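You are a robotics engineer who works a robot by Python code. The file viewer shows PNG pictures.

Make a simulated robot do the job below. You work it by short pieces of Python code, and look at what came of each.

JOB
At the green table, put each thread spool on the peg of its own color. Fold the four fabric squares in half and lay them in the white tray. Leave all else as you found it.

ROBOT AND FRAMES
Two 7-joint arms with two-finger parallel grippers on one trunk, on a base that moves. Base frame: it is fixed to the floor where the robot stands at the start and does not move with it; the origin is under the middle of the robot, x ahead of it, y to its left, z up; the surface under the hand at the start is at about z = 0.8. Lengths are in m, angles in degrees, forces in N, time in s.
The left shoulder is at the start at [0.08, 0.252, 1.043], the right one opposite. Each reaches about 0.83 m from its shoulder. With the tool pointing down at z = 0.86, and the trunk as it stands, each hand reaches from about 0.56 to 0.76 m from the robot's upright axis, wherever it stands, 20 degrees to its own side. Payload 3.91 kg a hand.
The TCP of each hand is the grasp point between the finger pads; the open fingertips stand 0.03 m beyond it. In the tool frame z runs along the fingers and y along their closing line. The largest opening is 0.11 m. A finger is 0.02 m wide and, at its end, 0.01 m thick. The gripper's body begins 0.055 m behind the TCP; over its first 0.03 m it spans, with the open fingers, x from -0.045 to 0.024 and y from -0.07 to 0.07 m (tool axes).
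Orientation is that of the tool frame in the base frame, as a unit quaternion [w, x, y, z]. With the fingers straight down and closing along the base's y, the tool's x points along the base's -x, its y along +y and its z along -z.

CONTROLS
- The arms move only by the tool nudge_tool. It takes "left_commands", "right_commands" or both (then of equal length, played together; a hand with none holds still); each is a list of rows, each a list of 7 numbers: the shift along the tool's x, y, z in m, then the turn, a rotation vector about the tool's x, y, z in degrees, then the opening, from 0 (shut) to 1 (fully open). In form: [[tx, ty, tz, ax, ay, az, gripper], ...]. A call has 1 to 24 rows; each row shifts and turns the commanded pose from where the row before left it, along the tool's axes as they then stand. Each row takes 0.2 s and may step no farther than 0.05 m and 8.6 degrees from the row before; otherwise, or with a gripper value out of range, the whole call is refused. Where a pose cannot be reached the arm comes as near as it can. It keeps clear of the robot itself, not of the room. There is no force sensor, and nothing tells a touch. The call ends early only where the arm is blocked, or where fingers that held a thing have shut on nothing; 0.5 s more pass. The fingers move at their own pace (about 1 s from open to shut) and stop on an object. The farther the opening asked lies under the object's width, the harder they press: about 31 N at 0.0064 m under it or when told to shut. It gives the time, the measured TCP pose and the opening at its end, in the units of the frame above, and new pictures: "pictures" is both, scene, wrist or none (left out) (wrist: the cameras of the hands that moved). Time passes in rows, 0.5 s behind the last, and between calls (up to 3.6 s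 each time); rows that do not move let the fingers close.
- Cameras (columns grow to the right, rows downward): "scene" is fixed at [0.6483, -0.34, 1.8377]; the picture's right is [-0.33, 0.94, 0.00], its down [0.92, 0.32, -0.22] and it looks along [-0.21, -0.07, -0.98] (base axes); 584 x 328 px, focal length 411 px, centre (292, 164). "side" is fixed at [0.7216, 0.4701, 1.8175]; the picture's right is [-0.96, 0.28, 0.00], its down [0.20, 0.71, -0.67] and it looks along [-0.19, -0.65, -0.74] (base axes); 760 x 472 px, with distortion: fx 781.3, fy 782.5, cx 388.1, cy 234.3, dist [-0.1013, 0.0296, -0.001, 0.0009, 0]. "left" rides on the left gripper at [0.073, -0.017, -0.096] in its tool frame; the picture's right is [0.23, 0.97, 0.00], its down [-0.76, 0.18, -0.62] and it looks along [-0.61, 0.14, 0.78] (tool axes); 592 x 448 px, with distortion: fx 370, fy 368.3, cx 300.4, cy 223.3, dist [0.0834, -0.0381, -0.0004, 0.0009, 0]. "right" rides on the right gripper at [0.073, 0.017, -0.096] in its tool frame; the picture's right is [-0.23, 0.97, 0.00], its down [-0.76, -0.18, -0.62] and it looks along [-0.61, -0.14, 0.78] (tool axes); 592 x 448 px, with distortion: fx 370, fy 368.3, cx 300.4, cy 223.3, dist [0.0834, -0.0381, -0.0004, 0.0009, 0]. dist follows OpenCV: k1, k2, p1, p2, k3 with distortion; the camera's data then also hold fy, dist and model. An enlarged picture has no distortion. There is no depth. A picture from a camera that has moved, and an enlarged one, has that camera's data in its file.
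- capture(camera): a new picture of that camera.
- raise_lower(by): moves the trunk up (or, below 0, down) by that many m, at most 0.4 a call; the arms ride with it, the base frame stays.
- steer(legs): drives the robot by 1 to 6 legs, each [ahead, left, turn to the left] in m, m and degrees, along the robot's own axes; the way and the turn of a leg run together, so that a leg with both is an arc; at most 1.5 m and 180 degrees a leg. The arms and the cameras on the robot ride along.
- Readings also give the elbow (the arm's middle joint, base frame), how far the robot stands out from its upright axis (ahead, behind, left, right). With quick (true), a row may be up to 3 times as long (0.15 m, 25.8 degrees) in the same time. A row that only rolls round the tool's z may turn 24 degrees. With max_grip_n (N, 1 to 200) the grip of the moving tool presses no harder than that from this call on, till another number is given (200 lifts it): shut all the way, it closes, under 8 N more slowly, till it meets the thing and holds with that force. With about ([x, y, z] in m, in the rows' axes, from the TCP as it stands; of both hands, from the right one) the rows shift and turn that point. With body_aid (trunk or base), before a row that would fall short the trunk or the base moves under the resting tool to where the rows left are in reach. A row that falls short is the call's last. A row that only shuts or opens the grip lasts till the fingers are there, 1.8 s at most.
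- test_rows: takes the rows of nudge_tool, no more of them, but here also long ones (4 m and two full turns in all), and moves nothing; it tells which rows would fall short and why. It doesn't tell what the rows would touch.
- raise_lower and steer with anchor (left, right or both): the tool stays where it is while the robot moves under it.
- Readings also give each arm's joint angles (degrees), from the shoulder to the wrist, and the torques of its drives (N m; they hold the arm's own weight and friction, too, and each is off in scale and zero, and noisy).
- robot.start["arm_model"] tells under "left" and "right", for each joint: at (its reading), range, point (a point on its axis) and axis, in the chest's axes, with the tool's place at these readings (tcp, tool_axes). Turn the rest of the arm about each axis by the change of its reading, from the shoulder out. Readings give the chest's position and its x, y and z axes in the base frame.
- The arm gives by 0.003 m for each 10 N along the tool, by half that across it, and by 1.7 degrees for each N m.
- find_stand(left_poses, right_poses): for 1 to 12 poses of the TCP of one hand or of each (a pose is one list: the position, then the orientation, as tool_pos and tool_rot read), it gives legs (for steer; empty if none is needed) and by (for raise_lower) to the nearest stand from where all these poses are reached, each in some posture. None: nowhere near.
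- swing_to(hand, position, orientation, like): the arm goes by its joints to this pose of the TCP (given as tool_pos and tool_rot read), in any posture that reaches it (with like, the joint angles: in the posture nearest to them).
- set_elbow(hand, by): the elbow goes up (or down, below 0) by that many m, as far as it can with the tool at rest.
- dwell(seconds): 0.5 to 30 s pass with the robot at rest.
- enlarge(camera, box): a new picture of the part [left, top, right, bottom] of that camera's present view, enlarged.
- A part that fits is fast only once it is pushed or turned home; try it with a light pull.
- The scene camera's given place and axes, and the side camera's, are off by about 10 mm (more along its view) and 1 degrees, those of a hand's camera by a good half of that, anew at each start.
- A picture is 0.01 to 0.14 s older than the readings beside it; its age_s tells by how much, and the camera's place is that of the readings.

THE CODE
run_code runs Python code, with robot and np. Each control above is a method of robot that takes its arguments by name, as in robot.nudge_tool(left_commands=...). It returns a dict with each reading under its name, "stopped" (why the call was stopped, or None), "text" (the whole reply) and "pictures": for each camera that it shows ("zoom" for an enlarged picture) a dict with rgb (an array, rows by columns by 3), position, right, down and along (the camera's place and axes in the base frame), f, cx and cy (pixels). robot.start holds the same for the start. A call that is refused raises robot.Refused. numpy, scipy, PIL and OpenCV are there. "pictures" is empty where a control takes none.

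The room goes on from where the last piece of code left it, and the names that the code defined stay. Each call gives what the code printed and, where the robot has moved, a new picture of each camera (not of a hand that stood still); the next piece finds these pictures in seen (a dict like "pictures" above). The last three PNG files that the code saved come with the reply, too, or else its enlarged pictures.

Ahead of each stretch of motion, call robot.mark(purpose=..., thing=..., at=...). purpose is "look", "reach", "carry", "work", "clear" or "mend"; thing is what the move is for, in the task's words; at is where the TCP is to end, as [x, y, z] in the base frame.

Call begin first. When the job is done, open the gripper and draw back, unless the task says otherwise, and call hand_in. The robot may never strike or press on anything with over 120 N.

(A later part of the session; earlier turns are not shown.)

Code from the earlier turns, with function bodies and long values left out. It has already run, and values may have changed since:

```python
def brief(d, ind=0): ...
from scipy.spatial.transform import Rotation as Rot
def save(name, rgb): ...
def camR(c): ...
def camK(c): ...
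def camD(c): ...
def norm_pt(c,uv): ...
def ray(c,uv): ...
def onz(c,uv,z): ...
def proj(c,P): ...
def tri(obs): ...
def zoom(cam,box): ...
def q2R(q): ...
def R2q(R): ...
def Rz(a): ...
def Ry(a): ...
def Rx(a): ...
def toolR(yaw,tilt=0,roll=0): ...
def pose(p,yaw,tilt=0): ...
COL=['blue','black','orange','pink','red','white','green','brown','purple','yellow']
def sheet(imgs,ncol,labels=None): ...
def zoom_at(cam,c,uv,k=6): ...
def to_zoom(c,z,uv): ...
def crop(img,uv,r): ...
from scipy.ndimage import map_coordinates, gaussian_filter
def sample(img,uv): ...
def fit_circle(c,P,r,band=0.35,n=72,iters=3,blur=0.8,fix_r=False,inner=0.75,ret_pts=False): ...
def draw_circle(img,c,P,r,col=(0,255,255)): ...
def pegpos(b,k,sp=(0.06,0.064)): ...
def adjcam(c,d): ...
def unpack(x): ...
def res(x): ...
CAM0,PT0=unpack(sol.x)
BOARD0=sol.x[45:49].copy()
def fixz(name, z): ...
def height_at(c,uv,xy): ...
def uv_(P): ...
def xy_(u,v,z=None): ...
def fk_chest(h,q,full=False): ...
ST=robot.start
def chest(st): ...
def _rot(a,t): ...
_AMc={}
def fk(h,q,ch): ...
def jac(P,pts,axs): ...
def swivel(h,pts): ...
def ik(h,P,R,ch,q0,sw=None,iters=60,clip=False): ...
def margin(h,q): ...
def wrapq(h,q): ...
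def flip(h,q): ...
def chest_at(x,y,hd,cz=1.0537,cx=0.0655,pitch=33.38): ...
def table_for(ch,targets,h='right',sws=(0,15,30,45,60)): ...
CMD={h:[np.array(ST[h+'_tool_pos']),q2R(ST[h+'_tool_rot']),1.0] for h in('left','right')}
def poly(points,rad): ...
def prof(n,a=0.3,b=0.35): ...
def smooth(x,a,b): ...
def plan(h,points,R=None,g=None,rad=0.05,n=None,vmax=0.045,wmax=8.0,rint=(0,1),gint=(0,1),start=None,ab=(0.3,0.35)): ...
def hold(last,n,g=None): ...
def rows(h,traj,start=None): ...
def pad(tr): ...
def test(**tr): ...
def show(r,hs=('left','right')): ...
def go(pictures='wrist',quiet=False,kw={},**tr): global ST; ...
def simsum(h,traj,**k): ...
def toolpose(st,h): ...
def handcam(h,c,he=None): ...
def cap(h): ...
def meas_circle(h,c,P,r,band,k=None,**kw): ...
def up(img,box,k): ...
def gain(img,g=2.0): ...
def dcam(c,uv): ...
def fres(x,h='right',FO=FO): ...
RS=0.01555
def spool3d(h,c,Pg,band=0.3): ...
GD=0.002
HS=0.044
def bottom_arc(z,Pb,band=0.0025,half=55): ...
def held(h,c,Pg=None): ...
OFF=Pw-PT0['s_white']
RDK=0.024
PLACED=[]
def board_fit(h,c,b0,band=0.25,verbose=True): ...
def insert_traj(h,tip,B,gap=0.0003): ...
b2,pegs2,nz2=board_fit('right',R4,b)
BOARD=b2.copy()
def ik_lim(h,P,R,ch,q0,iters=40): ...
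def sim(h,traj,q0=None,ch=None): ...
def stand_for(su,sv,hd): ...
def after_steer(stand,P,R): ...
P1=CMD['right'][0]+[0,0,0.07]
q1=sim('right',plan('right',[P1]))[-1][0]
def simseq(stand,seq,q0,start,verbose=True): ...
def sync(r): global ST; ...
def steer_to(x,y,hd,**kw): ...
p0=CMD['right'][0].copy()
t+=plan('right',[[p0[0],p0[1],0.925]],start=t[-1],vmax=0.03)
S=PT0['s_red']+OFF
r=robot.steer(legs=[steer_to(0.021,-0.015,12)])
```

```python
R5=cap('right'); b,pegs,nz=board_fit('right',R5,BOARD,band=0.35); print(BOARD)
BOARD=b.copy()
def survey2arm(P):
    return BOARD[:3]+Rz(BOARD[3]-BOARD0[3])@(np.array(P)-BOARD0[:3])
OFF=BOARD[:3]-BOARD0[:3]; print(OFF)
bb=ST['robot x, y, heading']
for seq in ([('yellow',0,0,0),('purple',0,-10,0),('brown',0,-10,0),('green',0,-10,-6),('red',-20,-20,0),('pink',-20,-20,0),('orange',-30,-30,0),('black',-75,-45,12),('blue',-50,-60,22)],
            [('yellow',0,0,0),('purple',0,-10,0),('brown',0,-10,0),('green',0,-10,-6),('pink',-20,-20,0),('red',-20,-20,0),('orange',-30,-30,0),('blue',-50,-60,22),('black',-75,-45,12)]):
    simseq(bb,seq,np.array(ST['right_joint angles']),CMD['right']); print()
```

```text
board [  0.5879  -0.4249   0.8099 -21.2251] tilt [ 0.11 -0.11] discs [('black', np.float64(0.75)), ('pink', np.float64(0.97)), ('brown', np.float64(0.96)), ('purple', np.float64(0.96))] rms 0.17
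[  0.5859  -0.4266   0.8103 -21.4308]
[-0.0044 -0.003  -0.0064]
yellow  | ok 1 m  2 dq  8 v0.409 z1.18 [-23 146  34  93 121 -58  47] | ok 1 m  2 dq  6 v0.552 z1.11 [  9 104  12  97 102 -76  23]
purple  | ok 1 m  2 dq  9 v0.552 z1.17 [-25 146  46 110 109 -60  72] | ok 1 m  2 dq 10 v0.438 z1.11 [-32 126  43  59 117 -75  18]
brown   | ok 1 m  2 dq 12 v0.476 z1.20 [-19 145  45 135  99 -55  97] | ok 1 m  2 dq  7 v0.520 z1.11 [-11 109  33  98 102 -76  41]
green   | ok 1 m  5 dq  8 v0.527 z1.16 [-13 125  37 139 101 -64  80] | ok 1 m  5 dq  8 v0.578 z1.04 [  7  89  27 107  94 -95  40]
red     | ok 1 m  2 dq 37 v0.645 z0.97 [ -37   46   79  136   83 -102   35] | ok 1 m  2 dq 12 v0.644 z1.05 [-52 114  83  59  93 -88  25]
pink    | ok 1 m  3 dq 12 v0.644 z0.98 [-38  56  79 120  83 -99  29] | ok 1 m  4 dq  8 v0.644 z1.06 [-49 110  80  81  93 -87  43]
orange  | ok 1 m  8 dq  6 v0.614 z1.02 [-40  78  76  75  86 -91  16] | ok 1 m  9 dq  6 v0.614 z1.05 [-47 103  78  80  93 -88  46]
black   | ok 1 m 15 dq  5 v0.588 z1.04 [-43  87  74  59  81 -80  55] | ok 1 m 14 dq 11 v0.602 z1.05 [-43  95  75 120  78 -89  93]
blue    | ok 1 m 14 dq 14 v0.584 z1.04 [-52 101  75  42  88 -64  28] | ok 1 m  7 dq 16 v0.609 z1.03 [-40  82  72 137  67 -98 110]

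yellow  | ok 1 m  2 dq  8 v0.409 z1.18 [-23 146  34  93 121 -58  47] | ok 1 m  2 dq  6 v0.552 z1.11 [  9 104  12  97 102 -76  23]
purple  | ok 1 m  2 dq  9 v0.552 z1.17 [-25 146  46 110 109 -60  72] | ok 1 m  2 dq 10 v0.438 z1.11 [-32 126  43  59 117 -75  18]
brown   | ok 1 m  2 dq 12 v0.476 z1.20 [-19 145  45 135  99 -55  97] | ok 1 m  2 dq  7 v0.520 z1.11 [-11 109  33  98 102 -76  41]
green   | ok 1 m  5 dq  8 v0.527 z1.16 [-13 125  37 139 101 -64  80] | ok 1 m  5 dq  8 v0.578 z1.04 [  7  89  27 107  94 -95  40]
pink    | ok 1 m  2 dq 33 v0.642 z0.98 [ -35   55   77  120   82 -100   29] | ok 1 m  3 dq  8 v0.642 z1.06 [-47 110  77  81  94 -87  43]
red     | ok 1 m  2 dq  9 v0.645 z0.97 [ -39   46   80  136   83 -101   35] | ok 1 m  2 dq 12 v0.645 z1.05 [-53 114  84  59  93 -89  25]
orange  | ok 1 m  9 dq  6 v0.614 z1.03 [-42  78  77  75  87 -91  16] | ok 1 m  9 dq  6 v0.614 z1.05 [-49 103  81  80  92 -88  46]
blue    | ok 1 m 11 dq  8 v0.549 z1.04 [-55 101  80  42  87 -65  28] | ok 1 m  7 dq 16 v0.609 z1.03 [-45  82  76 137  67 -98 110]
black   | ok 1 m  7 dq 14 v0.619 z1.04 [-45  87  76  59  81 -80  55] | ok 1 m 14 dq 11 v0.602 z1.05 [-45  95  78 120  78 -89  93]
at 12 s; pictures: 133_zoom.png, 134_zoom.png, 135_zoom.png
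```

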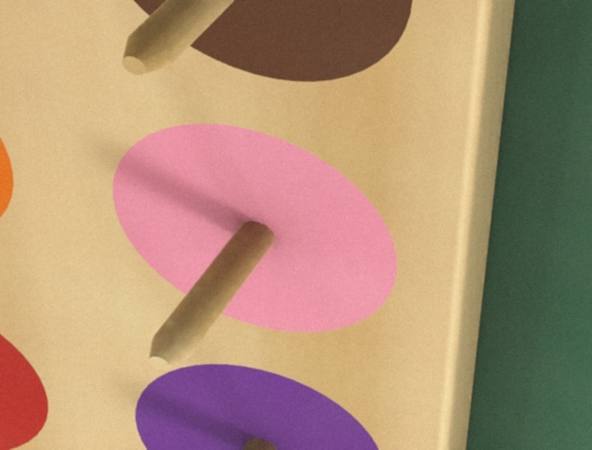

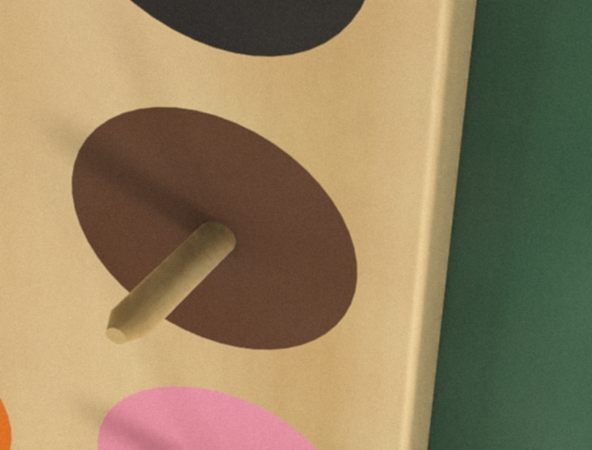

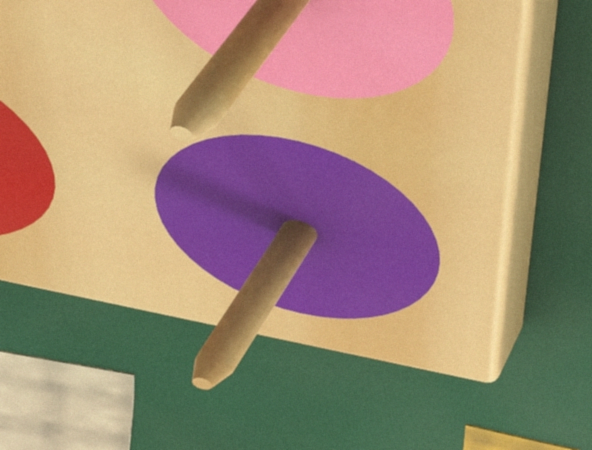

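```python
ZT=0.925
class Abort(Exception): pass
def chk(**tr):
    tx=test(**tr)
    if 'every row is in reach' not in tx: raise Abort(tx)
def ok(r):
    if r['stopped']: raise Abort(r['stopped'])
def reach(k,yaw,tilt,release=True,g=0.52):
    S=survey2arm(PT0['s_'+k]); p0=CMD['right'][0].copy(); t=[]; pts=[]
    if release:
        t=hold(CMD['right'],1,g=0.38); pts=[[p0[0],p0[1],ZT]]
    hv=S+[0,0,0.052]
    t+=plan('right',pts+[[S[0],S[1],ZT],hv],R=toolR(yaw,tilt),g=g,start=t[-1] if t else None,rad=[(0.03,0.05),(0.05,0.03)] if release else [(0.05,0.03)],rint=(0.2,0.9) if release else (0,0.9),gint=(0.35,0.9),vmax=0.044)
    simsum('right',t); chk(right=t)
    robot.mark(purpose='reach',thing=k+' thread spool',at=list(map(float,S-[0,0,GD])))
    ok(go(right=t,pictures=None))
def grab(k):
    S=survey2arm(PT0['s_'+k]); c=cap('right'); f=spool3d('right',c,S)
    d=f['P3']-S; print(k,'seen-expected mm',(d*1000).round(1),'fit',round(f['frac'],2))
    if np.abs(d).max()>0.006 or f['frac']<0.5: save('bad.png',f['z']['rgb']); raise Abort('spool not where expected')
    tgt=f['P3']-[0,0,GD]
    t=plan('right',[[tgt[0],tgt[1],tgt[2]+0.04],tgt],rad=0.01,n=4); t+=hold(t[-1],1,g=0.0); chk(right=t)
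    r=go(right=t,pictures=None); ok(r)
    if abs(r['right_width']-0.0305)>0.002: raise Abort('width')
    return f['P3']
def carry(k,yaw,tilt):
    p0=CMD['right'][0].copy(); pk=pegpos(BOARD,k); hov=pk+[0,0,0.034+0.013+HS-GD]
    t=plan('right',[[p0[0],p0[1],ZT],[hov[0],hov[1],ZT],hov],R=toolR(yaw,tilt),rad=[(0.03,0.04),(0.05,0.025)],rint=(0.15,0.85),vmax=0.044)
    simsum('right',t); chk(right=t)
    robot.mark(purpose='carry',thing='%s thread spool to the %s peg'%(k,k),at=list(map(float,pk+[0,0,HS-GD])))
    ok(go(right=t,pictures=None))
def aim(k):
    global BOARD
    c=cap('right'); T,B,im=held('right',c); b,pegs,nz=board_fit('right',c,BOARD)
    tip=pegs[k]+0.034*nz; d=tip-B; print('tip - spool bottom mm',(d*1000).round(2))
    z=handcam('right',zoom_at('right',c,(308,150),2)); im2=z['rgb'].copy()
    for kk in COL: draw_circle(im2,z,pegs[kk],RDK,(255,0,0))
    draw_circle(im2,z,pegs[k],0.003,(255,0,0)); draw_circle(im2,z,B,RS,(0,0,255))
    save('aim_%s.png'%k,sheet([im,im2],2))
    if np.linalg.norm(d[:2])>0.005 or abs(d[2]+0.013)>0.004 or np.linalg.norm((B-T)[:2])>0.0012: raise Abort('aim')
    BOARD=b.copy(); return tip,B,T
def insert(k,tip,B,T):
    p0=np.array(ST['right_tool_pos']); t=insert_traj('right',tip,B); chk(right=t); r=go(right=t,pictures='wrist'); ok(r)
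    c=cap('right'); T2,B2,im=held('right',c); slip=(T2-np.array(r['right_tool_pos']))-(T-p0)
    print('slip in the fingers mm',(slip*1000).round(2),'spool top over board mm',round((T2[2]-BOARD[2])*1000,1))
    if np.abs(slip).max()>0.0015: save('bad.png',im); raise Abort('slip')
    PLACED.append(k)
reach('yellow',0,0,release=False); grab('yellow'); carry('yellow',-10,0); A=aim('yellow')
```

```text
right 4 rows ok True min margin 2 max elbow v 0.405 min elbow z 1.203 end [-18. 146.  34.  91. 125. -63.  45.] [ 0.423 -0.362  1.203]
right [ 0.6408 -0.1807  0.8896] err mm [ 0.1 -0.2 -0.1] deg [0. 0. 0.] w 0.0564 q [-24.1, 139.5, 46.8, 91.3, 115.2, -70.5, 49.4] elbow [0.4289, -0.3861, 1.17] [0.194 0.352]
t 13.3 stopped None chest [0.0853, 0.0008, 1.0542] base [0.025, -0.0141, 12.3] out [0.62, 0.32, 0.57, 0.53]
yellow seen-expected mm [0.5 0.7 0.2] fit 0.98
right [ 0.6413 -0.1798  0.8361] err mm [ 0.1 -0.   0.2] deg [ 0.11 -0.11  0.11] w 0.03 q [-31.5, 138.7, 48.7, 91.5, 109.6, -66.7, 51.5] elbow [0.4408, -0.387, 1.1379] [0.205 0.349]
t 16.1 stopped None chest [0.0854, 0.0009, 1.0541] base [0.025, -0.014, 12.3] out [0.62, 0.32, 0.57, 0.54]
right 12 rows ok True min margin 8 max elbow v 0.557 min elbow z 1.081 end [ -5.  98.  40.  96.  96. -91.  33.] [ 0.282 -0.549  1.081]
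right [ 0.5763 -0.4552  0.8985] err mm [-0.  -0.4 -0.4] deg [-0.23  0.02  0.24] w 0.0299 q [-3.6, 98.2, 38.6, 95.9, 96.4, -90.7, 33.0] elbow [0.2819, -0.549, 1.082] [0.116 0.557]
t 18.9 stopped None chest [0.0855, 0.0009, 1.0539] base [0.025, -0.014, 12.3] out [0.6, 0.32, 0.57, 0.64]
held top-tcp mm [-0.03 -0.36  0.94] fit 0.58 bottom-top [ -0.31   0.   -44.  ] fit 0.53
board [  0.5888  -0.4233   0.8106 -21.1985] tilt [-0.14 -0.11] discs [('pink', np.float64(0.6)), ('red', np.float64(0.7)), ('brown', np.float64(0.98)), ('yellow', np.float64(0.71))] rms 0.21
tip - spool bottom mm [  1.21   2.48 -10.81]
at 19 s; pictures: scene, right, side, aim_yellow.png
```

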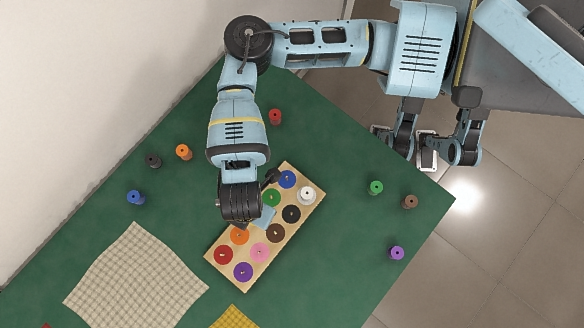

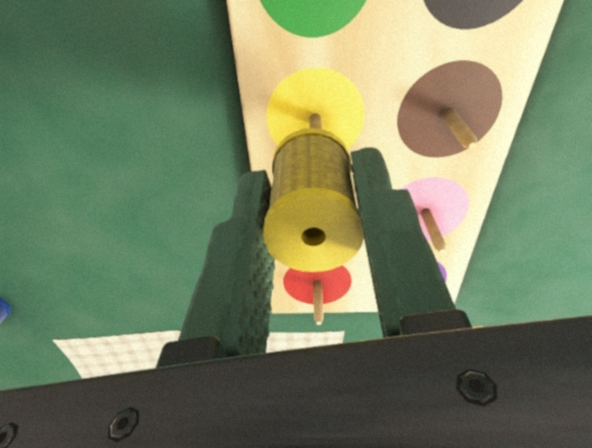

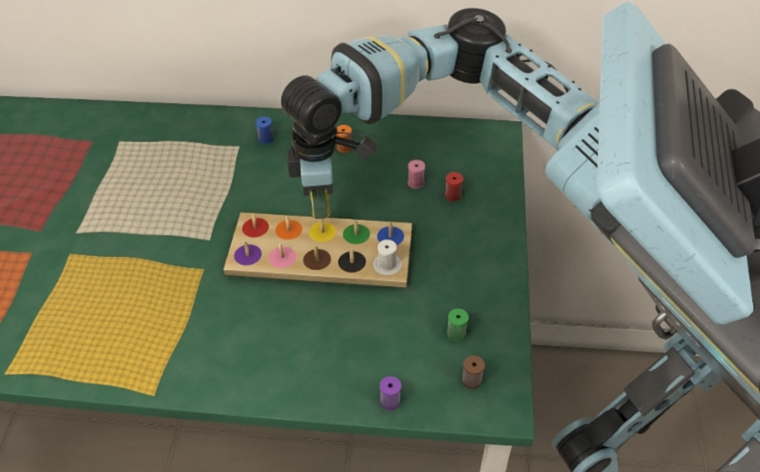

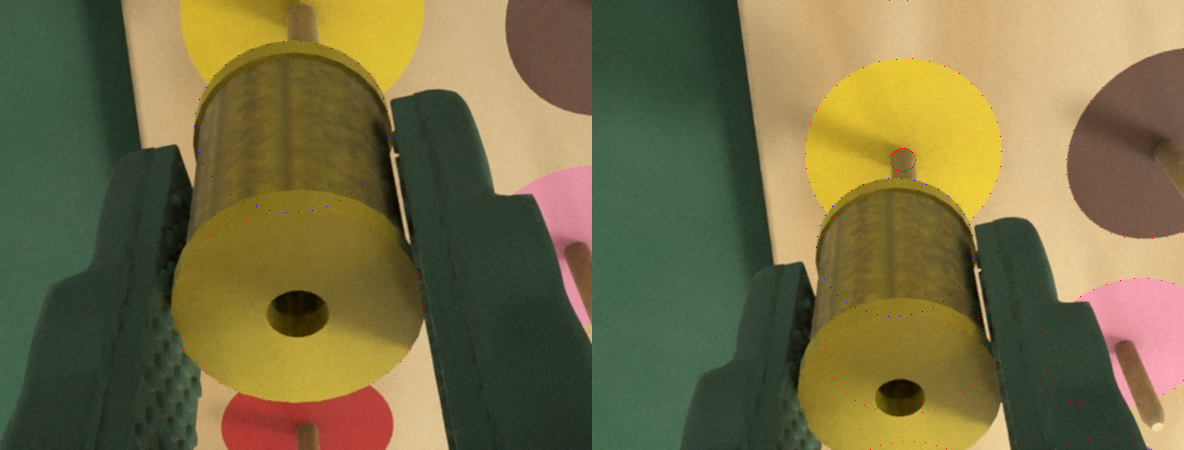

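```python
insert('yellow',*A)
reach('purple',0,0); grab('purple'); carry('purple',-10,0); A=aim('purple')
```

```text
right [ 0.577  -0.4524  0.8536] err mm [-0.5 -0.1 -0.7] deg [-0.23  0.02  0.24] w 0.0299 q [-7.9, 98.3, 35.6, 96.6, 95.4, -83.4, 33.5] elbow [0.2851, -0.5478, 1.076] [0.118 0.555]
t 20.7 stopped None chest [0.0854, 0.0009, 1.0539] base [0.025, -0.014, 12.3] out [0.6, 0.32, 0.57, 0.64]
held top-tcp mm [-0.47 -0.22  1.44] fit 0.73 bottom-top [ -0.09   0.06 -44.  ] fit 0.49
slip in the fingers mm [-0.44  0.14  0.5 ] spool top over board mm 44.5
right 14 rows ok True min margin 4 max elbow v 0.556 min elbow z 1.076 end [-22. 143.  51. 108. 113. -67.  70.] [ 0.43  -0.366  1.189]
right [ 0.5547 -0.1053  0.8903] err mm [ 0.1 -0.3 -0.1] deg [ 0.11 -0.    0.  ] w 0.0566 q [-26.8, 140.5, 57.8, 108.4, 108.6, -72.1, 71.8] elbow [0.436, -0.377, 1.1649] [0.197 0.341]
t 24.2 stopped None chest [0.0854, 0.0009, 1.0542] base [0.025, -0.014, 12.3] out [0.6, 0.32, 0.57, 0.52]
purple seen-expected mm [-0.2 -1.  -0.5] fit 1.0
right [ 0.5546 -0.1062  0.8362] err mm [ 0.2 -0.3  0.3] deg [ 0.23 -0.    0.  ] w 0.0302 q [-34.7, 139.9, 58.5, 108.9, 101.2, -69.0, 74.3] elbow [0.4478, -0.377, 1.13] [0.208 0.337]
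t 27.1 stopped None chest [0.0854, 0.0008, 1.0539] base [0.025, -0.014, 12.3] out [0.6, 0.32, 0.57, 0.52]
right 14 rows ok True min margin 7 max elbow v 0.445 min elbow z 1.106 end [-34. 124.  57.  57. 108. -85.  19.] [ 0.404 -0.456  1.106]
right [ 0.7121 -0.4377  0.8994] err mm [-0.2 -0.8 -0.2] deg [ 0.22 -0.13 -0.21] w 0.0302 q [-34.0, 124.0, 56.2, 56.8, 108.6, -84.8, 18.8] elbow [0.4039, -0.4561, 1.1071] [0.196 0.427]
t 30.3 stopped None chest [0.0854, 0.0009, 1.0542] base [0.025, -0.014, 12.3] out [0.63, 0.32, 0.57, 0.62]
held top-tcp mm [-1.39  0.2   2.61] fit 0.75 bottom-top [  2.04  -0.53 -44.  ] fit 0.93
board [  0.5885  -0.4242   0.8104 -21.2061] tilt [-0.09  0.19] discs [('red', np.float64(0.98)), ('purple', np.float64(0.73))] rms 0.17
tip - spool bottom mm [ -0.7    0.28 -14.  ]
Traceback (most recent call last):
  File "code28", line 3, in <module>
    reach('purple',0,0); grab('purple'); carry('purple',-10,0); A=aim('purple')
                                                                  ~~~^^^^^^^^^^
  File "code27", line 41, in aim
    if np.linalg.norm(d[:2])>0.005 or abs(d[2]+0.013)>0.004 or np.linalg.norm((B-T)[:2])>0.0012: raise Abort('aim')
                                                                                                 ^^^^^^^^^^^^^^^^^^
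Abort: aim
at 30 s; pictures: scene, right, side, aim_purple.png
```

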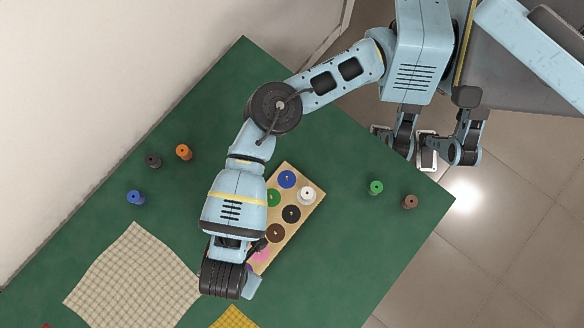

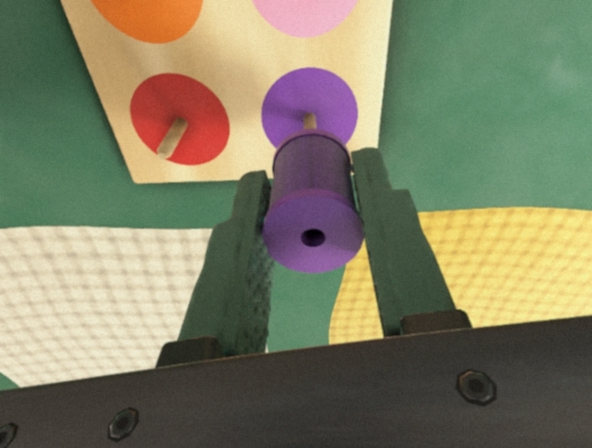

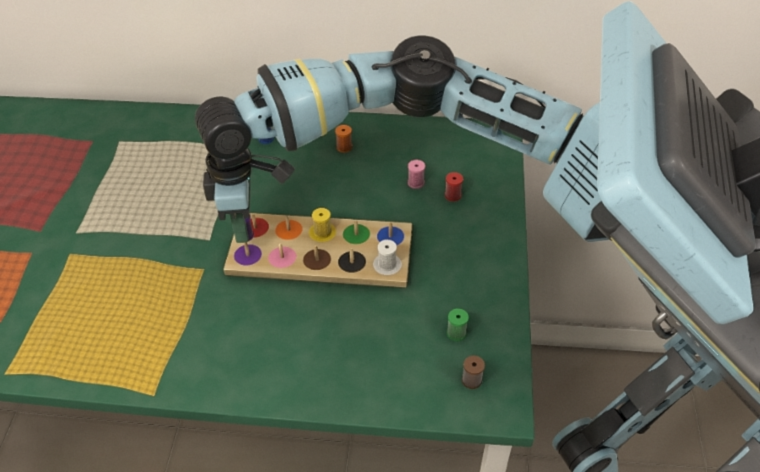

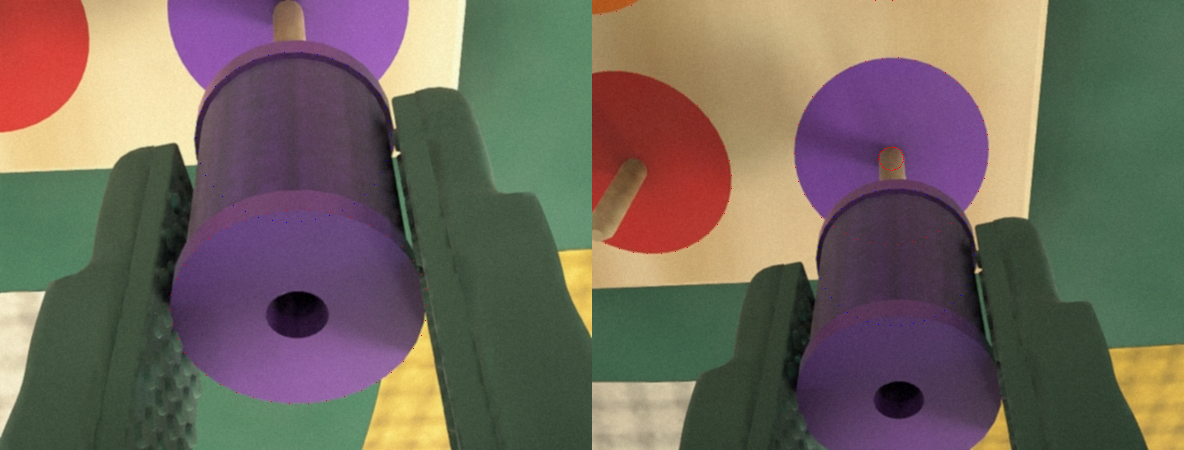

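```python
from scipy.optimize import minimize
def held(h,c,Pg=None):
    p,R=toolpose(ST,h); Pg=p+[0,0,GD] if Pg is None else Pg
    z=handcam(h,zoom_at(h,c,proj(handcam(h,c),Pg-[0,0,0.02])[0],2.5)); cp=np.array(z['position'])
    img=np.sqrt(z['rgb'].astype(np.float32)+4)
    def gm(s):
        gx=gaussian_filter(img,(s,s,0),order=(0,1,0)); gy=gaussian_filter(img,(s,s,0),order=(1,0,0)); return np.sqrt(np.sqrt((gx**2+gy**2).sum(2)))
    a0=np.arctan2(*(cp-Pg)[[1,0]])
    def arc(r,dz,a,b,n):
        th=a0+np.radians(np.linspace(a,b,n)); return np.c_[r*np.cos(th),r*np.sin(th),np.full(n,dz)]
    top=np.r_[arc(0.00378,0,0,354,60),arc(RS-0.00005,0,0,357,120),arc(RS,-0.004,-60,60,30)]
    bot=np.r_[arc(RS,-HS,-60,60,50),arc(RS,-HS+0.004,-50,50,30)]
    def sc_(G,pts): uv=proj(z,pts); return map_coordinates(G,[uv[:,1],uv[:,0]],order=1).sum()
    hole=fit_circle(z,Pg,0.00378,band=0.55); T0=hole['P'] if hole and hole['frac']>0.5 else Pg
    G2,G1=gm(2.0),gm(1.0); best=None
    for dz in (-0.002,0,0.002):
        x=(cp+(T0-cp)*(T0[2]+dz-cp[2])/(T0[2]-cp[2]))*1000
        for G in (G2,G1):
            o=minimize(lambda x:-sc_(G,np.r_[top,bot]+x/1000),x,method='Nelder-Mead',options=dict(initial_simplex=np.r_[[x],x+0.4*np.eye(3)],xatol=0.01,fatol=0.01)); x=o.x
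        if best is None or o.fun<best.fun: best=o
    T=best.x/1000
    o=minimize(lambda d:-sc_(G1,bot+T+[d[0]/1000,d[1]/1000,0]),[0,0],method='Nelder-Mead',options=dict(initial_simplex=[[0,0],[.2,0],[0,.2]],xatol=0.01,fatol=0.01))
    B=T+[o.x[0]/1000,o.x[1]/1000,-HS]
    im=z['rgb'].copy(); draw_circle(im,z,T,RS,(255,0,0)); draw_circle(im,z,T,0.00378,(255,0,0)); draw_circle(im,z,B,RS,(0,255,255))
    print('held top-tcp mm',((T-p)*1000).round(2),'bottom-top',((B-T)*1000).round(2))
    return T,B,im
A=aim('purple')
```

```text
held top-tcp mm [-1.15 -0.01  2.35] bottom-top [  0.2    0.33 -44.  ]
board [  0.5885  -0.4242   0.8104 -21.204 ] tilt [-0.09  0.19] discs [('red', np.float64(0.98)), ('purple', np.float64(0.73))] rms 0.17
tip - spool bottom mm [  0.9   -0.37 -13.73]
at 30 s; pictures: aim_purple.png
```

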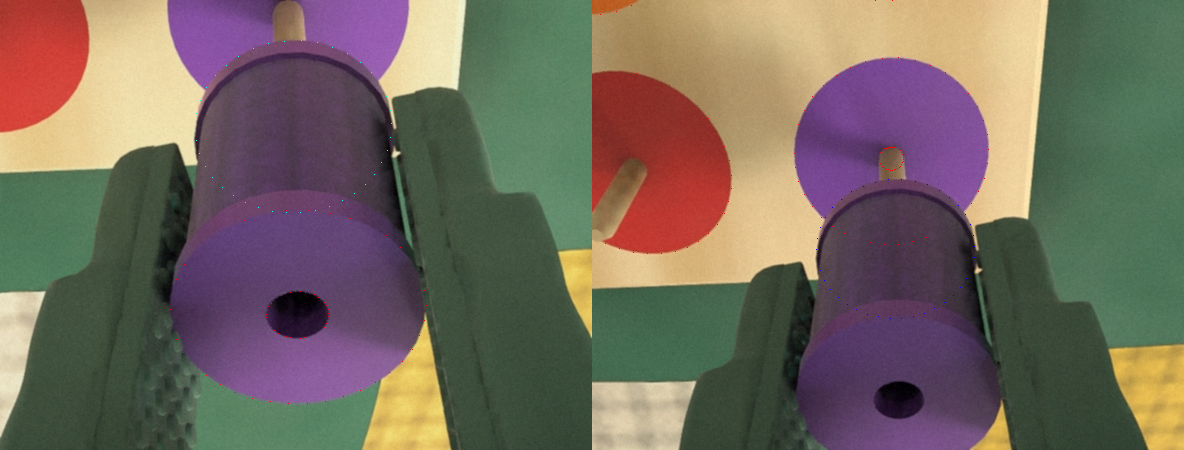

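```python
insert('purple',*A)
reach('brown',0,0); grab('brown'); carry('brown',-10,0); A=aim('brown'); insert('brown',*A)
reach('green',0,-6); grab('green'); carry('green',-10,-6); A=aim('green')
```

```text
right [ 0.713  -0.4373  0.8516] err mm [-0.2 -0.  -0.6] deg [ 0.23 -0.02 -0.21] w 0.0302 q [-38.9, 123.8, 55.5, 57.3, 109.3, -79.1, 18.8] elbow [0.4081, -0.4549, 1.09] [0.199 0.424]
t 31.9 stopped None chest [0.0854, 0.0009, 1.0542] base [0.025, -0.014, 12.3] out [0.63, 0.32, 0.57, 0.62]
held top-tcp mm [-1.36  0.1   3.04] bottom-top [  0.35   0.35 -44.  ]
slip in the fingers mm [-0.2   0.12  0.69] spool top over board mm 44.2
right 17 rows ok True min margin 10 max elbow v 0.480 min elbow z 1.090 end [-23. 137.  61. 134. 105. -70.  94.] [ 0.419 -0.399  1.176]
right [ 0.4255 -0.1059  0.8908] err mm [ 0.1 -0.3  0.5] deg [0.   0.   0.23] w 0.0572 q [-23.7, 136.1, 61.9, 134.3, 104.4, -71.5, 94.4] elbow [0.42, -0.4009, 1.1711] [0.191 0.369]
t 36.0 stopped None chest [0.0854, 0.0009, 1.0539] base [0.025, -0.014, 12.3] out [0.6, 0.32, 0.57, 0.54]
brown seen-expected mm [-0.2 -0.1  0.6] fit 0.98
right [ 0.4254 -0.1059  0.8371] err mm [ 0.2 -0.3  0.2] deg [0.   0.   0.23] w 0.03 q [-30.2, 137.8, 57.4, 134.7, 94.6, -66.7, 98.0] elbow [0.4371, -0.3901, 1.1462] [0.203 0.353]
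t 39.0 stopped None chest [0.0854, 0.0009, 1.0542] base [0.025, -0.014, 12.3] out [0.6, 0.32, 0.57, 0.53]
right 13 rows ok True min margin 9 max elbow v 0.523 min elbow z 1.096 end [-20. 106.  54.  96.  99. -88.  41.] [ 0.321 -0.527  1.096]
right [ 0.6002 -0.3952  0.8997] err mm [ 0.1 -0.8  0.3] deg [-0.23  0.02  0.24] w 0.03 q [-21.0, 105.5, 54.5, 96.1, 98.7, -88.3, 40.6] elbow [0.3221, -0.5271, 1.095] [0.145 0.522]
t 42.1 stopped None chest [0.0853, 0.0009, 1.0541] base [0.025, -0.014, 12.3] out [0.6, 0.32, 0.57, 0.63]
held top-tcp mm [-0.75 -0.11  2.21] bottom-top [  0.06   0.07 -44.  ]
board [  0.5886  -0.4234   0.8106 -21.1853] tilt [-0.1  -0.11] discs [('orange', np.float64(0.5)), ('brown', np.float64(0.73)), ('purple', np.float64(0.49)), ('yellow', np.float64(0.74))] rms 0.29
tip - spool bottom mm [  0.61   1.7  -13.34]
right [ 0.6005 -0.3928  0.8524] err mm [-0.2 -0.1  0. ] deg [-0.11  0.01  0.36] w 0.03 q [-25.1, 105.7, 51.4, 96.9, 97.1, -81.2, 41.2] elbow [0.3261, -0.526, 1.0863] [0.149 0.52 ]
t 43.9 stopped None chest [0.0854, 0.0009, 1.0541] base [0.025, -0.014, 12.3] out [0.6, 0.32, 0.57, 0.63]
held top-tcp mm [-0.93  0.01  2.36] bottom-top [  0.11   0.11 -44.  ]
slip in the fingers mm [-0.18  0.12  0.14] spool top over board mm 44.2
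right 12 rows ok True min margin 7 max elbow v 0.528 min elbow z 1.086 end [-20. 117.  57. 137. 107. -80.  80.] [ 0.362 -0.488  1.133]
right [ 0.4185 -0.1951  0.8902] err mm [-0.  -0.9 -0.3] deg [ 0.36 -0.16  0.21] w 0.058 q [-20.9, 116.4, 57.9, 137.6, 106.7, -80.1, 79.8] elbow [0.3611, -0.49, 1.1301] [0.168 0.474]
t 47.1 stopped None chest [0.0853, 0.0009, 1.0543] base [0.025, -0.014, 12.3] out [0.6, 0.32, 0.57, 0.61]
green seen-expected mm [-0.8 -0.2  0.6] fit 1.0
right [ 0.4182 -0.1949  0.8365] err mm [ 0.4 -0.5 -0.6] deg [-0.11 -0.16  0.12] w 0.0293 q [-26.8, 118.0, 52.3, 138.1, 97.2, -73.6, 81.8] elbow [0.375, -0.4829, 1.116] [0.179 0.462]
t 50.1 stopped None chest [0.0854, 0.001, 1.0543] base [0.025, -0.014, 12.3] out [0.6, 0.32, 0.57, 0.61]
right 11 rows ok True min margin 6 max elbow v 0.574 min elbow z 1.052 end [ -13.   91.   53.  106.   97. -101.   40.] [ 0.26  -0.559  1.052]
right [ 0.5215 -0.4321  0.8998] err mm [ 0.4 -0.5  0.2] deg [ 0.03 -0.13 -0.11] w 0.0291 q [-9.3, 91.2, 49.9, 106.0, 96.7, -101.2, 40.1] elbow [0.26, -0.5589, 1.052] [0.099 0.575]
t 52.7 stopped None chest [0.0855, 0.0009, 1.0536] base [0.025, -0.014, 12.3] out [0.6, 0.32, 0.57, 0.64]
held top-tcp mm [-0.91  0.02  2.98] bottom-top [  0.02   0.11 -44.  ]
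board [  0.5889  -0.4231   0.8112 -21.2524] tilt [-0.11 -0.21] discs [('blue', np.float64(0.48)), ('black', np.float64(0.98)), ('orange', np.float64(0.74)), ('green', np.float64(0.67)), ('brown', np.float64(0.45))] rms 0.29
tip - spool bottom mm [  0.66   0.85 -13.8 ]
at 53 s; pictures: scene, right, side, aim_brown.png, aim_green.png
```

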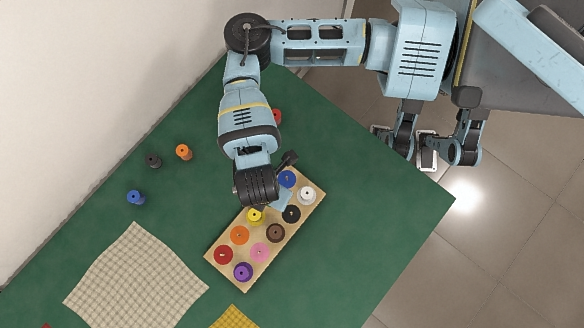

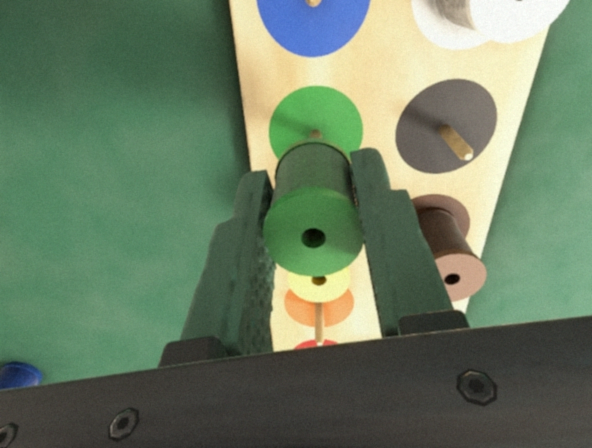

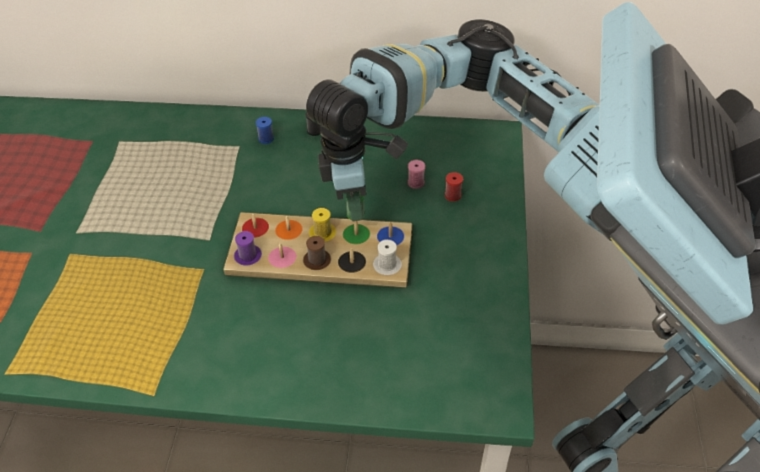

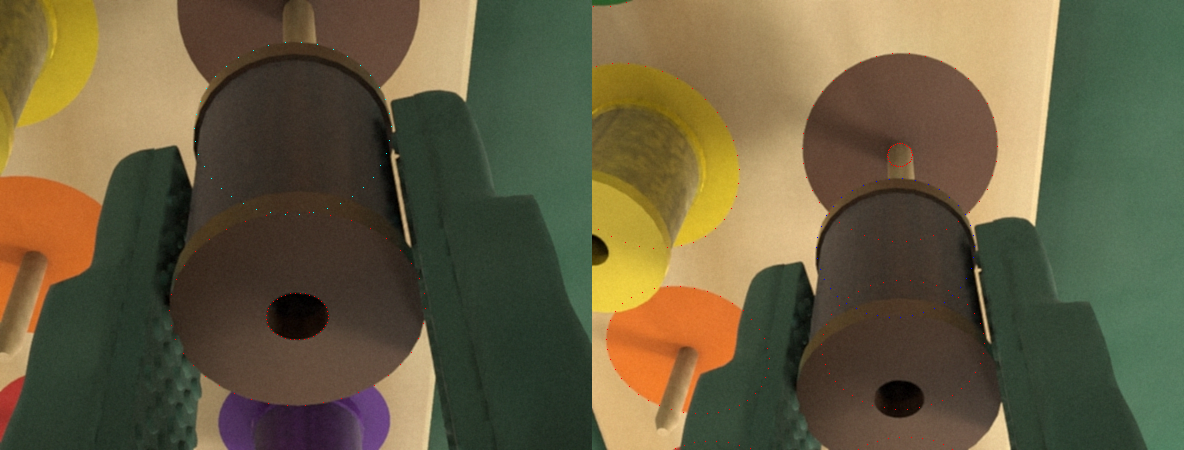

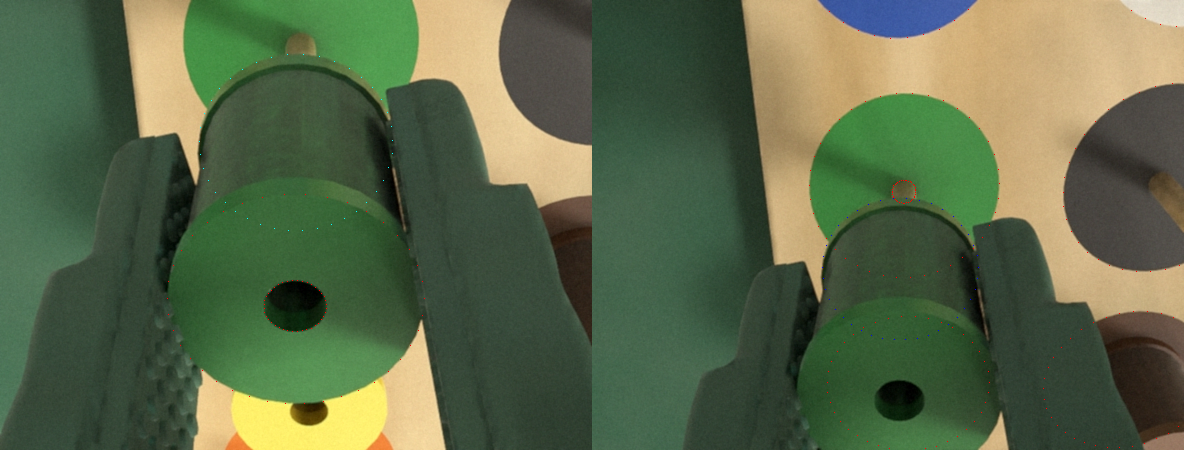

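```python
insert('green',*A)
reach('red',-20,0)
```

```text
right [ 0.5216 -0.4311  0.8519] err mm [-0.2 -0.4 -0.2] deg [ 0.04 -0.02 -0.11] w 0.0291 q [-12.6, 90.7, 45.3, 106.7, 94.1, -93.8, 39.7] elbow [0.259, -0.5598, 1.045] [0.098 0.576]
t 54.3 stopped None chest [0.0855, 0.0009, 1.0536] base [0.025, -0.014, 12.3] out [0.6, 0.32, 0.57, 0.64]
held top-tcp mm [-1.26  0.05  3.29] bottom-top [  0.     0.14 -44.  ]
slip in the fingers mm [-0.35  0.03  0.31] spool top over board mm 44.0
right 10 rows ok True min margin 2 max elbow v 0.644 min elbow z 0.975 end [ -36.   50.   89.  135.   91. -110.   37.] [ 0.037 -0.547  0.975]
right [ 0.3209 -0.4896  0.8909] err mm [-0.5 -0.7 -0.2] deg [-0.02 -0.11 -0.15] w 0.0565 q [-47.0, 49.2, 94.2, 135.3, 93.7, -102.5, 37.0] elbow [0.026, -0.5482, 1.012] [-0.123  0.649]
t 57.1 stopped None chest [0.0854, 0.0009, 1.0537] base [0.025, -0.014, 12.3] out [0.6, 0.32, 0.57, 0.6]
at 57 s; pictures: scene, right, side, 224_zoom.png
```

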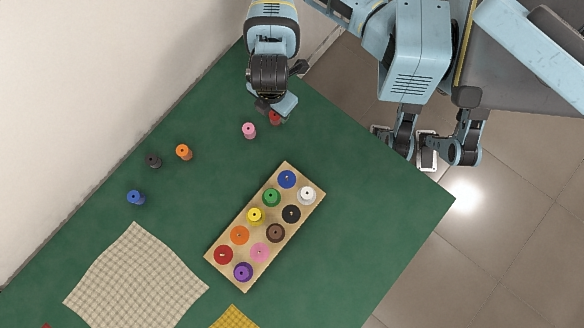

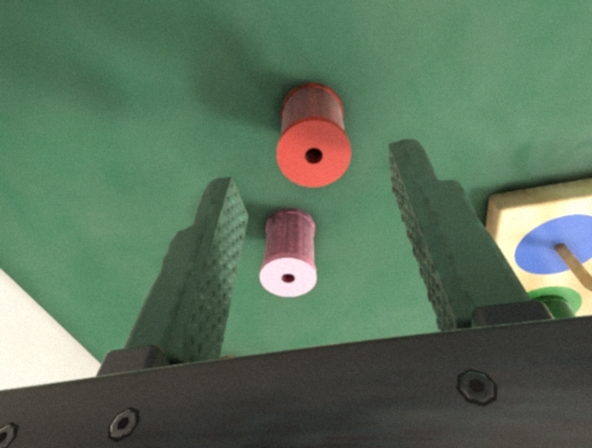

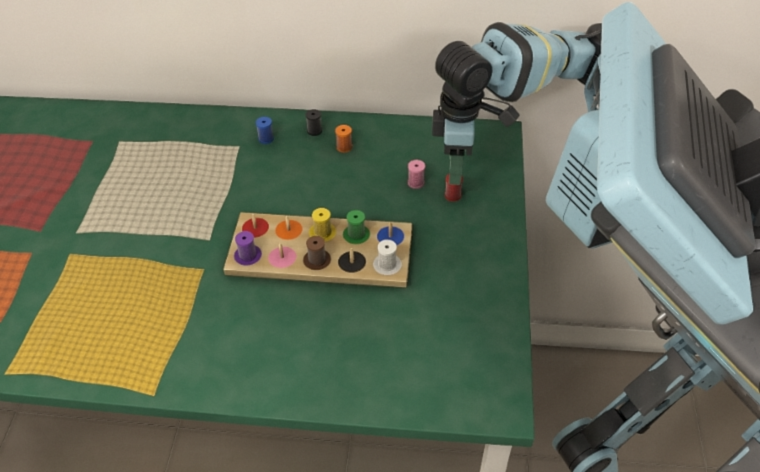

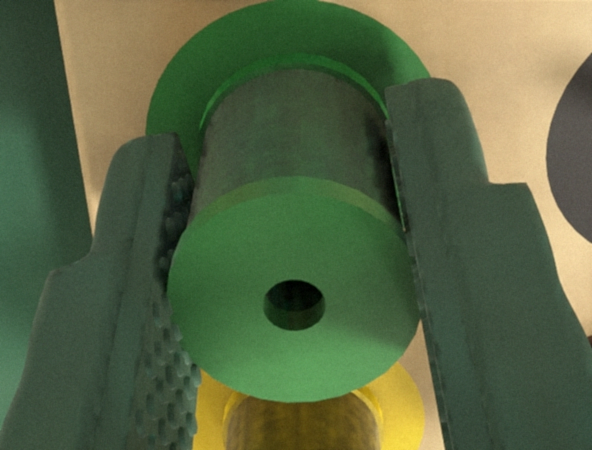

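```python
print(ST['right_joint torques'])
grab('red'); carry('red',-20,0); A=aim('red'); insert('red',*A)
reach('pink',-20,0); grab('pink'); carry('pink',-20,0); A=aim('pink')
```

```text
[-2.52, 2.27, 4.73, -1.53, 0.11, 0.06, 0.1]
red seen-expected mm [0.2 0.4 1.3] fit 0.93
right [ 0.3216 -0.4888  0.8378] err mm [ 0.  -0.3 -0.5] deg [ 0.09 -0.13 -0.04] w 0.0299 q [-47.0, 47.7, 82.9, 135.7, 85.5, -94.5, 36.0] elbow [0.0191, -0.5441, 1.005] [-0.131  0.648]
t 60.0 stopped None chest [0.0855, 0.0009, 1.0537] base [0.025, -0.014, 12.3] out [0.6, 0.32, 0.57, 0.59]
right 14 rows ok True min margin 8 max elbow v 0.650 min elbow z 1.006 end [-53. 115.  94.  56.  87. -97.  24.] [ 0.383 -0.487  1.055]
right [ 0.6892 -0.4965  0.9006] err mm [ 0.1 -0.1  0.4] deg [ 0.09 -0.13 -0.17] w 0.0299 q [-48.7, 115.4, 86.1, 56.1, 91.1, -94.6, 23.9] elbow [0.3819, -0.487, 1.0651] [0.187 0.463]
t 63.1 stopped None chest [0.0853, 0.0008, 1.0545] base [0.025, -0.014, 12.3] out [0.6, 0.32, 0.57, 0.68]
held top-tcp mm [-0.47  0.21  2.32] bottom-top [  0.08   0.12 -44.  ]
board [  0.5892  -0.424    0.8105 -21.1363] tilt [-0.06  0.12] discs [('red', np.float64(0.74)), ('purple', np.float64(0.75))] rms 0.16
tip - spool bottom mm [  0.86  -0.9  -14.52]
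right [ 0.6901 -0.4973  0.8519] err mm [ 0.1  0.  -0.1] deg [ 0.11 -0.02 -0.15] w 0.0299 q [-52.3, 115.3, 81.3, 56.2, 94.2, -87.2, 23.7] elbow [0.382, -0.4871, 1.0541] [0.187 0.463]
t 64.8 stopped None chest [0.085, 0.0006, 1.0564] base [0.025, -0.014, 12.3] out [0.6, 0.32, 0.57, 0.68]
held top-tcp mm [-0.84 -0.03  2.83] bottom-top [  0.14   0.15 -44.  ]
slip in the fingers mm [-0.37 -0.23  0.51] spool top over board mm 44.2
right 13 rows ok True min margin 4 max elbow v 0.644 min elbow z 0.993 end [ -37.   58.   86.  119.   87. -107.   30.] [ 0.082 -0.564  0.993]
right [ 0.3771 -0.5428  0.8896] err mm [-0.6 -0.7 -0.8] deg [-0.23  0.04 -0.17] w 0.0559 q [-44.1, 58.4, 90.5, 119.4, 89.6, -103.1, 30.2] elbow [0.0769, -0.565, 1.011] [-0.069  0.647]
t 68.0 stopped None chest [0.0855, 0.0009, 1.0537] base [0.025, -0.014, 12.3] out [0.6, 0.32, 0.57, 0.65]
pink seen-expected mm [-0.1  1.5  1.4] fit 0.97
right [ 0.3772 -0.5407  0.8371] err mm [-0.4 -0.2 -0.7] deg [-0.09  0.13 -0.17] w 0.0305 q [-44.2, 57.0, 81.1, 120.0, 84.9, -94.8, 29.9] elbow [0.07, -0.5631, 1.005] [-0.077  0.647]
t 70.8 stopped None chest [0.0855, 0.0009, 1.0537] base [0.025, -0.014, 12.3] out [0.6, 0.32, 0.57, 0.65]
right 12 rows ok True min margin 7 max elbow v 0.647 min elbow z 1.005 end [-49. 111.  88.  79.  92. -95.  42.] [ 0.362 -0.504  1.061]
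right [ 0.6568 -0.416   0.8989] err mm [ 0.1 -0.2 -0.6] deg [-0.13 -0.09  0.3 ] w 0.0304 q [-46.0, 111.0, 83.2, 79.1, 93.0, -93.8, 42.0] elbow [0.3609, -0.5039, 1.0671] [0.173 0.487]
t 73.6 stopped None chest [0.0854, 0.0009, 1.0538] base [0.025, -0.014, 12.3] out [0.6, 0.32, 0.57, 0.62]
held top-tcp mm [-0.4   0.07  2.69] bottom-top [  0.12   0.05 -44.  ]
board [  0.5889  -0.4235   0.8105 -21.2246] tilt [-0.27 -0.12] discs [('orange', np.float64(0.98)), ('pink', np.float64(0.8)), ('red', np.float64(0.49)), ('yellow', np.float64(0.36))] rms 0.88
tip - spool bottom mm [ -0.21   0.61 -13.03]
at 74 s; pictures: scene, right, side, aim_red.png, aim_pink.png
```

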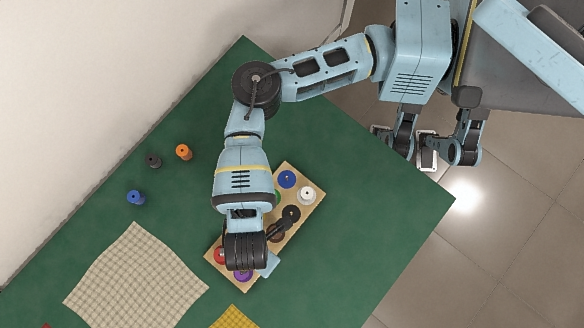

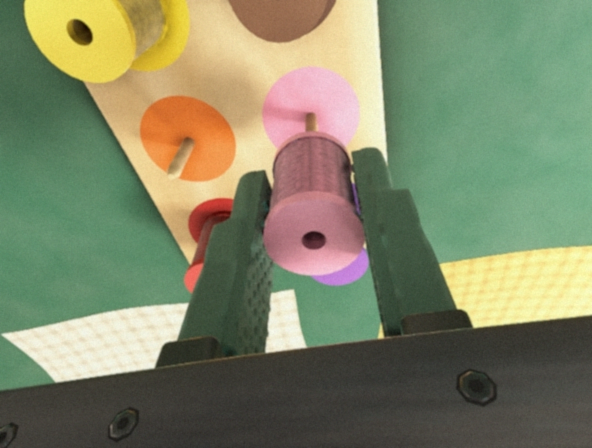

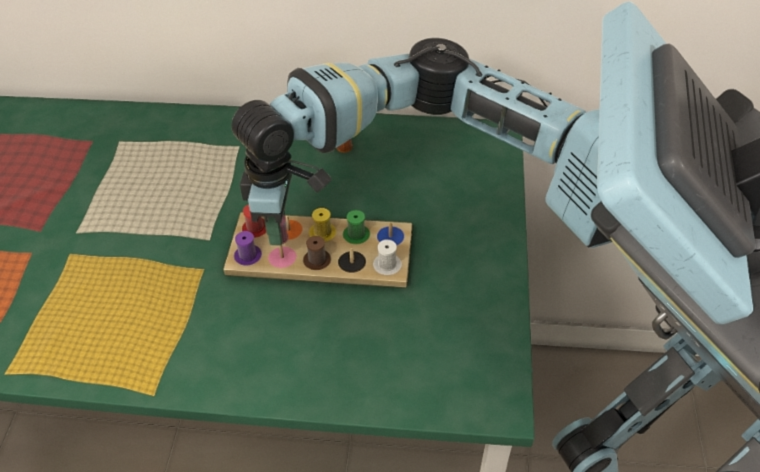

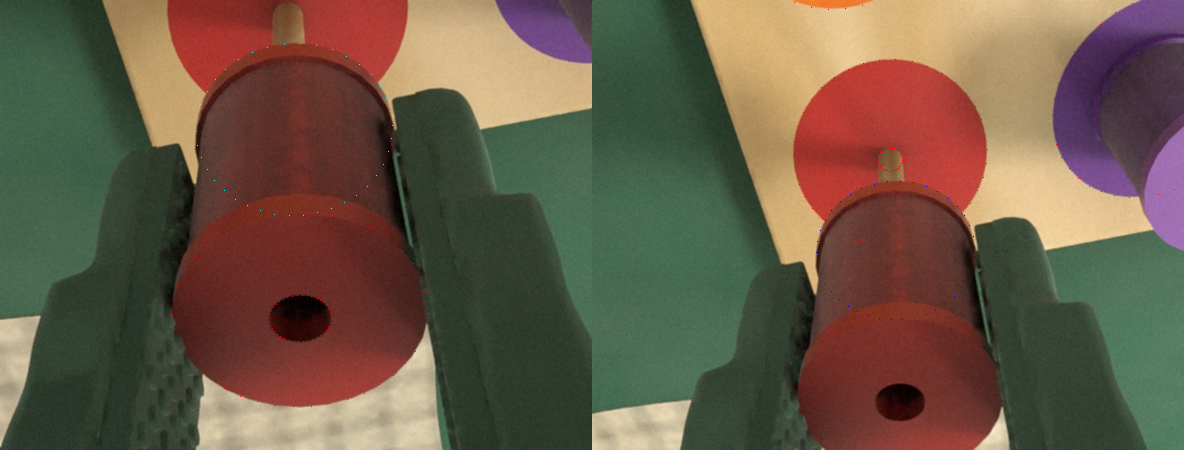

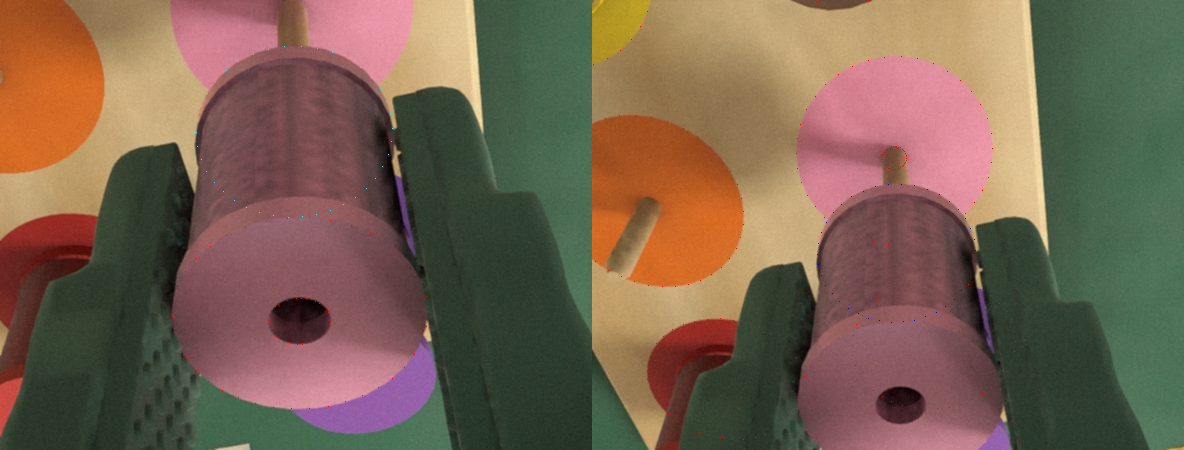

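```python
insert('pink',*A)
reach('orange',-30,0); grab('orange'); carry('orange',-30,0); A=aim('orange'); insert('orange',*A)
reach('black',-85,14)
```

```text
right [ 0.6563 -0.4156  0.8527] err mm [-0.2 -0.4 -0.1] deg [-0.02 -0.11  0.3 ] w 0.0304 q [-49.6, 110.6, 80.3, 79.9, 92.9, -87.3, 42.2] elbow [0.3609, -0.505, 1.056] [0.173 0.488]
t 75.4 stopped None chest [0.0854, 0.0009, 1.0538] base [0.025, -0.014, 12.3] out [0.6, 0.32, 0.57, 0.62]
held top-tcp mm [-0.24  0.18  3.06] bottom-top [  0.16   0.05 -44.  ]
slip in the fingers mm [0.16 0.11 0.37] spool top over board mm 45.3
right 13 rows ok True min margin 10 max elbow v 0.611 min elbow z 1.029 end [ -38.   79.   83.   74.   83. -100.   15.] [ 0.197 -0.573  1.029]
right [ 0.4825 -0.6784  0.8896] err mm [-0.1 -0.4 -0.7] deg [-0.17 -0.19  0.2 ] w 0.0559 q [-35.6, 79.0, 81.5, 74.4, 82.8, -100.5, 15.2] elbow [0.1971, -0.5729, 1.0269] [0.045 0.61 ]
t 78.7 stopped None chest [0.0853, 0.0008, 1.0541] base [0.025, -0.014, 12.3] out [0.6, 0.32, 0.57, 0.81]
orange seen-expected mm [0.5 0.2 1.5] fit 0.88
right [ 0.4827 -0.678   0.8375] err mm [-0.4 -0.2 -0.3] deg [-0.17 -0.19 -0.27] w 0.0304 q [-36.6, 78.1, 73.2, 74.8, 85.3, -91.5, 15.9] elbow [0.192, -0.5731, 1.0211] [0.041 0.612]
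t 81.9 stopped None chest [0.0854, 0.0009, 1.0541] base [0.025, -0.014, 12.3] out [0.6, 0.32, 0.57, 0.81]
right 11 rows ok True min margin 9 max elbow v 0.612 min elbow z 1.022 end [-40. 105.  77.  79.  93. -94.  45.] [ 0.329 -0.526  1.068]
right [ 0.6328 -0.4759  0.8988] err mm [-0.4 -0.8 -0.7] deg [0.14 0.08 0.2 ] w 0.0302 q [-42.1, 104.4, 79.3, 78.5, 93.0, -94.0, 44.7] elbow [0.3289, -0.526, 1.0659] [0.151 0.519]
t 84.5 stopped None chest [0.0854, 0.0008, 1.0542] base [0.025, -0.014, 12.3] out [0.6, 0.32, 0.57, 0.64]
held top-tcp mm [-0.21  0.18  2.31] bottom-top [  0.11   0.13 -44.  ]
board [  0.5889  -0.4239   0.8099 -21.0288] tilt [-0.58 -0.31] discs [('orange', np.float64(0.74)), ('pink', np.float64(0.74)), ('red', np.float64(0.3)), ('purple', np.float64(0.64))] rms 2.62
tip - spool bottom mm [  0.51   0.62 -12.47]
right [ 0.6334 -0.475   0.8525] err mm [-0.3 -0.5 -0.8] deg [0.14 0.08 0.34] w 0.0302 q [-45.8, 104.2, 76.0, 79.0, 93.4, -87.0, 44.8] elbow [0.33, -0.5269, 1.057] [0.153 0.519]
t 86.1 stopped None chest [0.0854, 0.0008, 1.0542] base [0.025, -0.014, 12.3] out [0.6, 0.32, 0.57, 0.64]
held top-tcp mm [-0.21  0.27  2.43] bottom-top [  0.1    0.14 -44.  ]
slip in the fingers mm [-0.    0.09  0.12] spool top over board mm 45.0
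right 18 rows ok True min margin 16 max elbow v 0.582 min elbow z 1.045 end [-37.  89.  77.  58.  73. -90.  64.] [ 0.249 -0.563  1.045]
right [ 0.5284 -0.7444  0.8888] err mm [-0.8 -0.6 -0.9] deg [0.09 0.05 0.06] w 0.0564 q [-29.8, 88.7, 70.5, 58.3, 73.1, -89.8, 63.5] elbow [0.2489, -0.563, 1.044] [0.09  0.582]
t 90.3 stopped None chest [0.0854, 0.0008, 1.0542] base [0.025, -0.014, 12.3] out [0.6, 0.32, 0.57, 0.85]
at 90 s; pictures: scene, right, side, aim_orange.png
```

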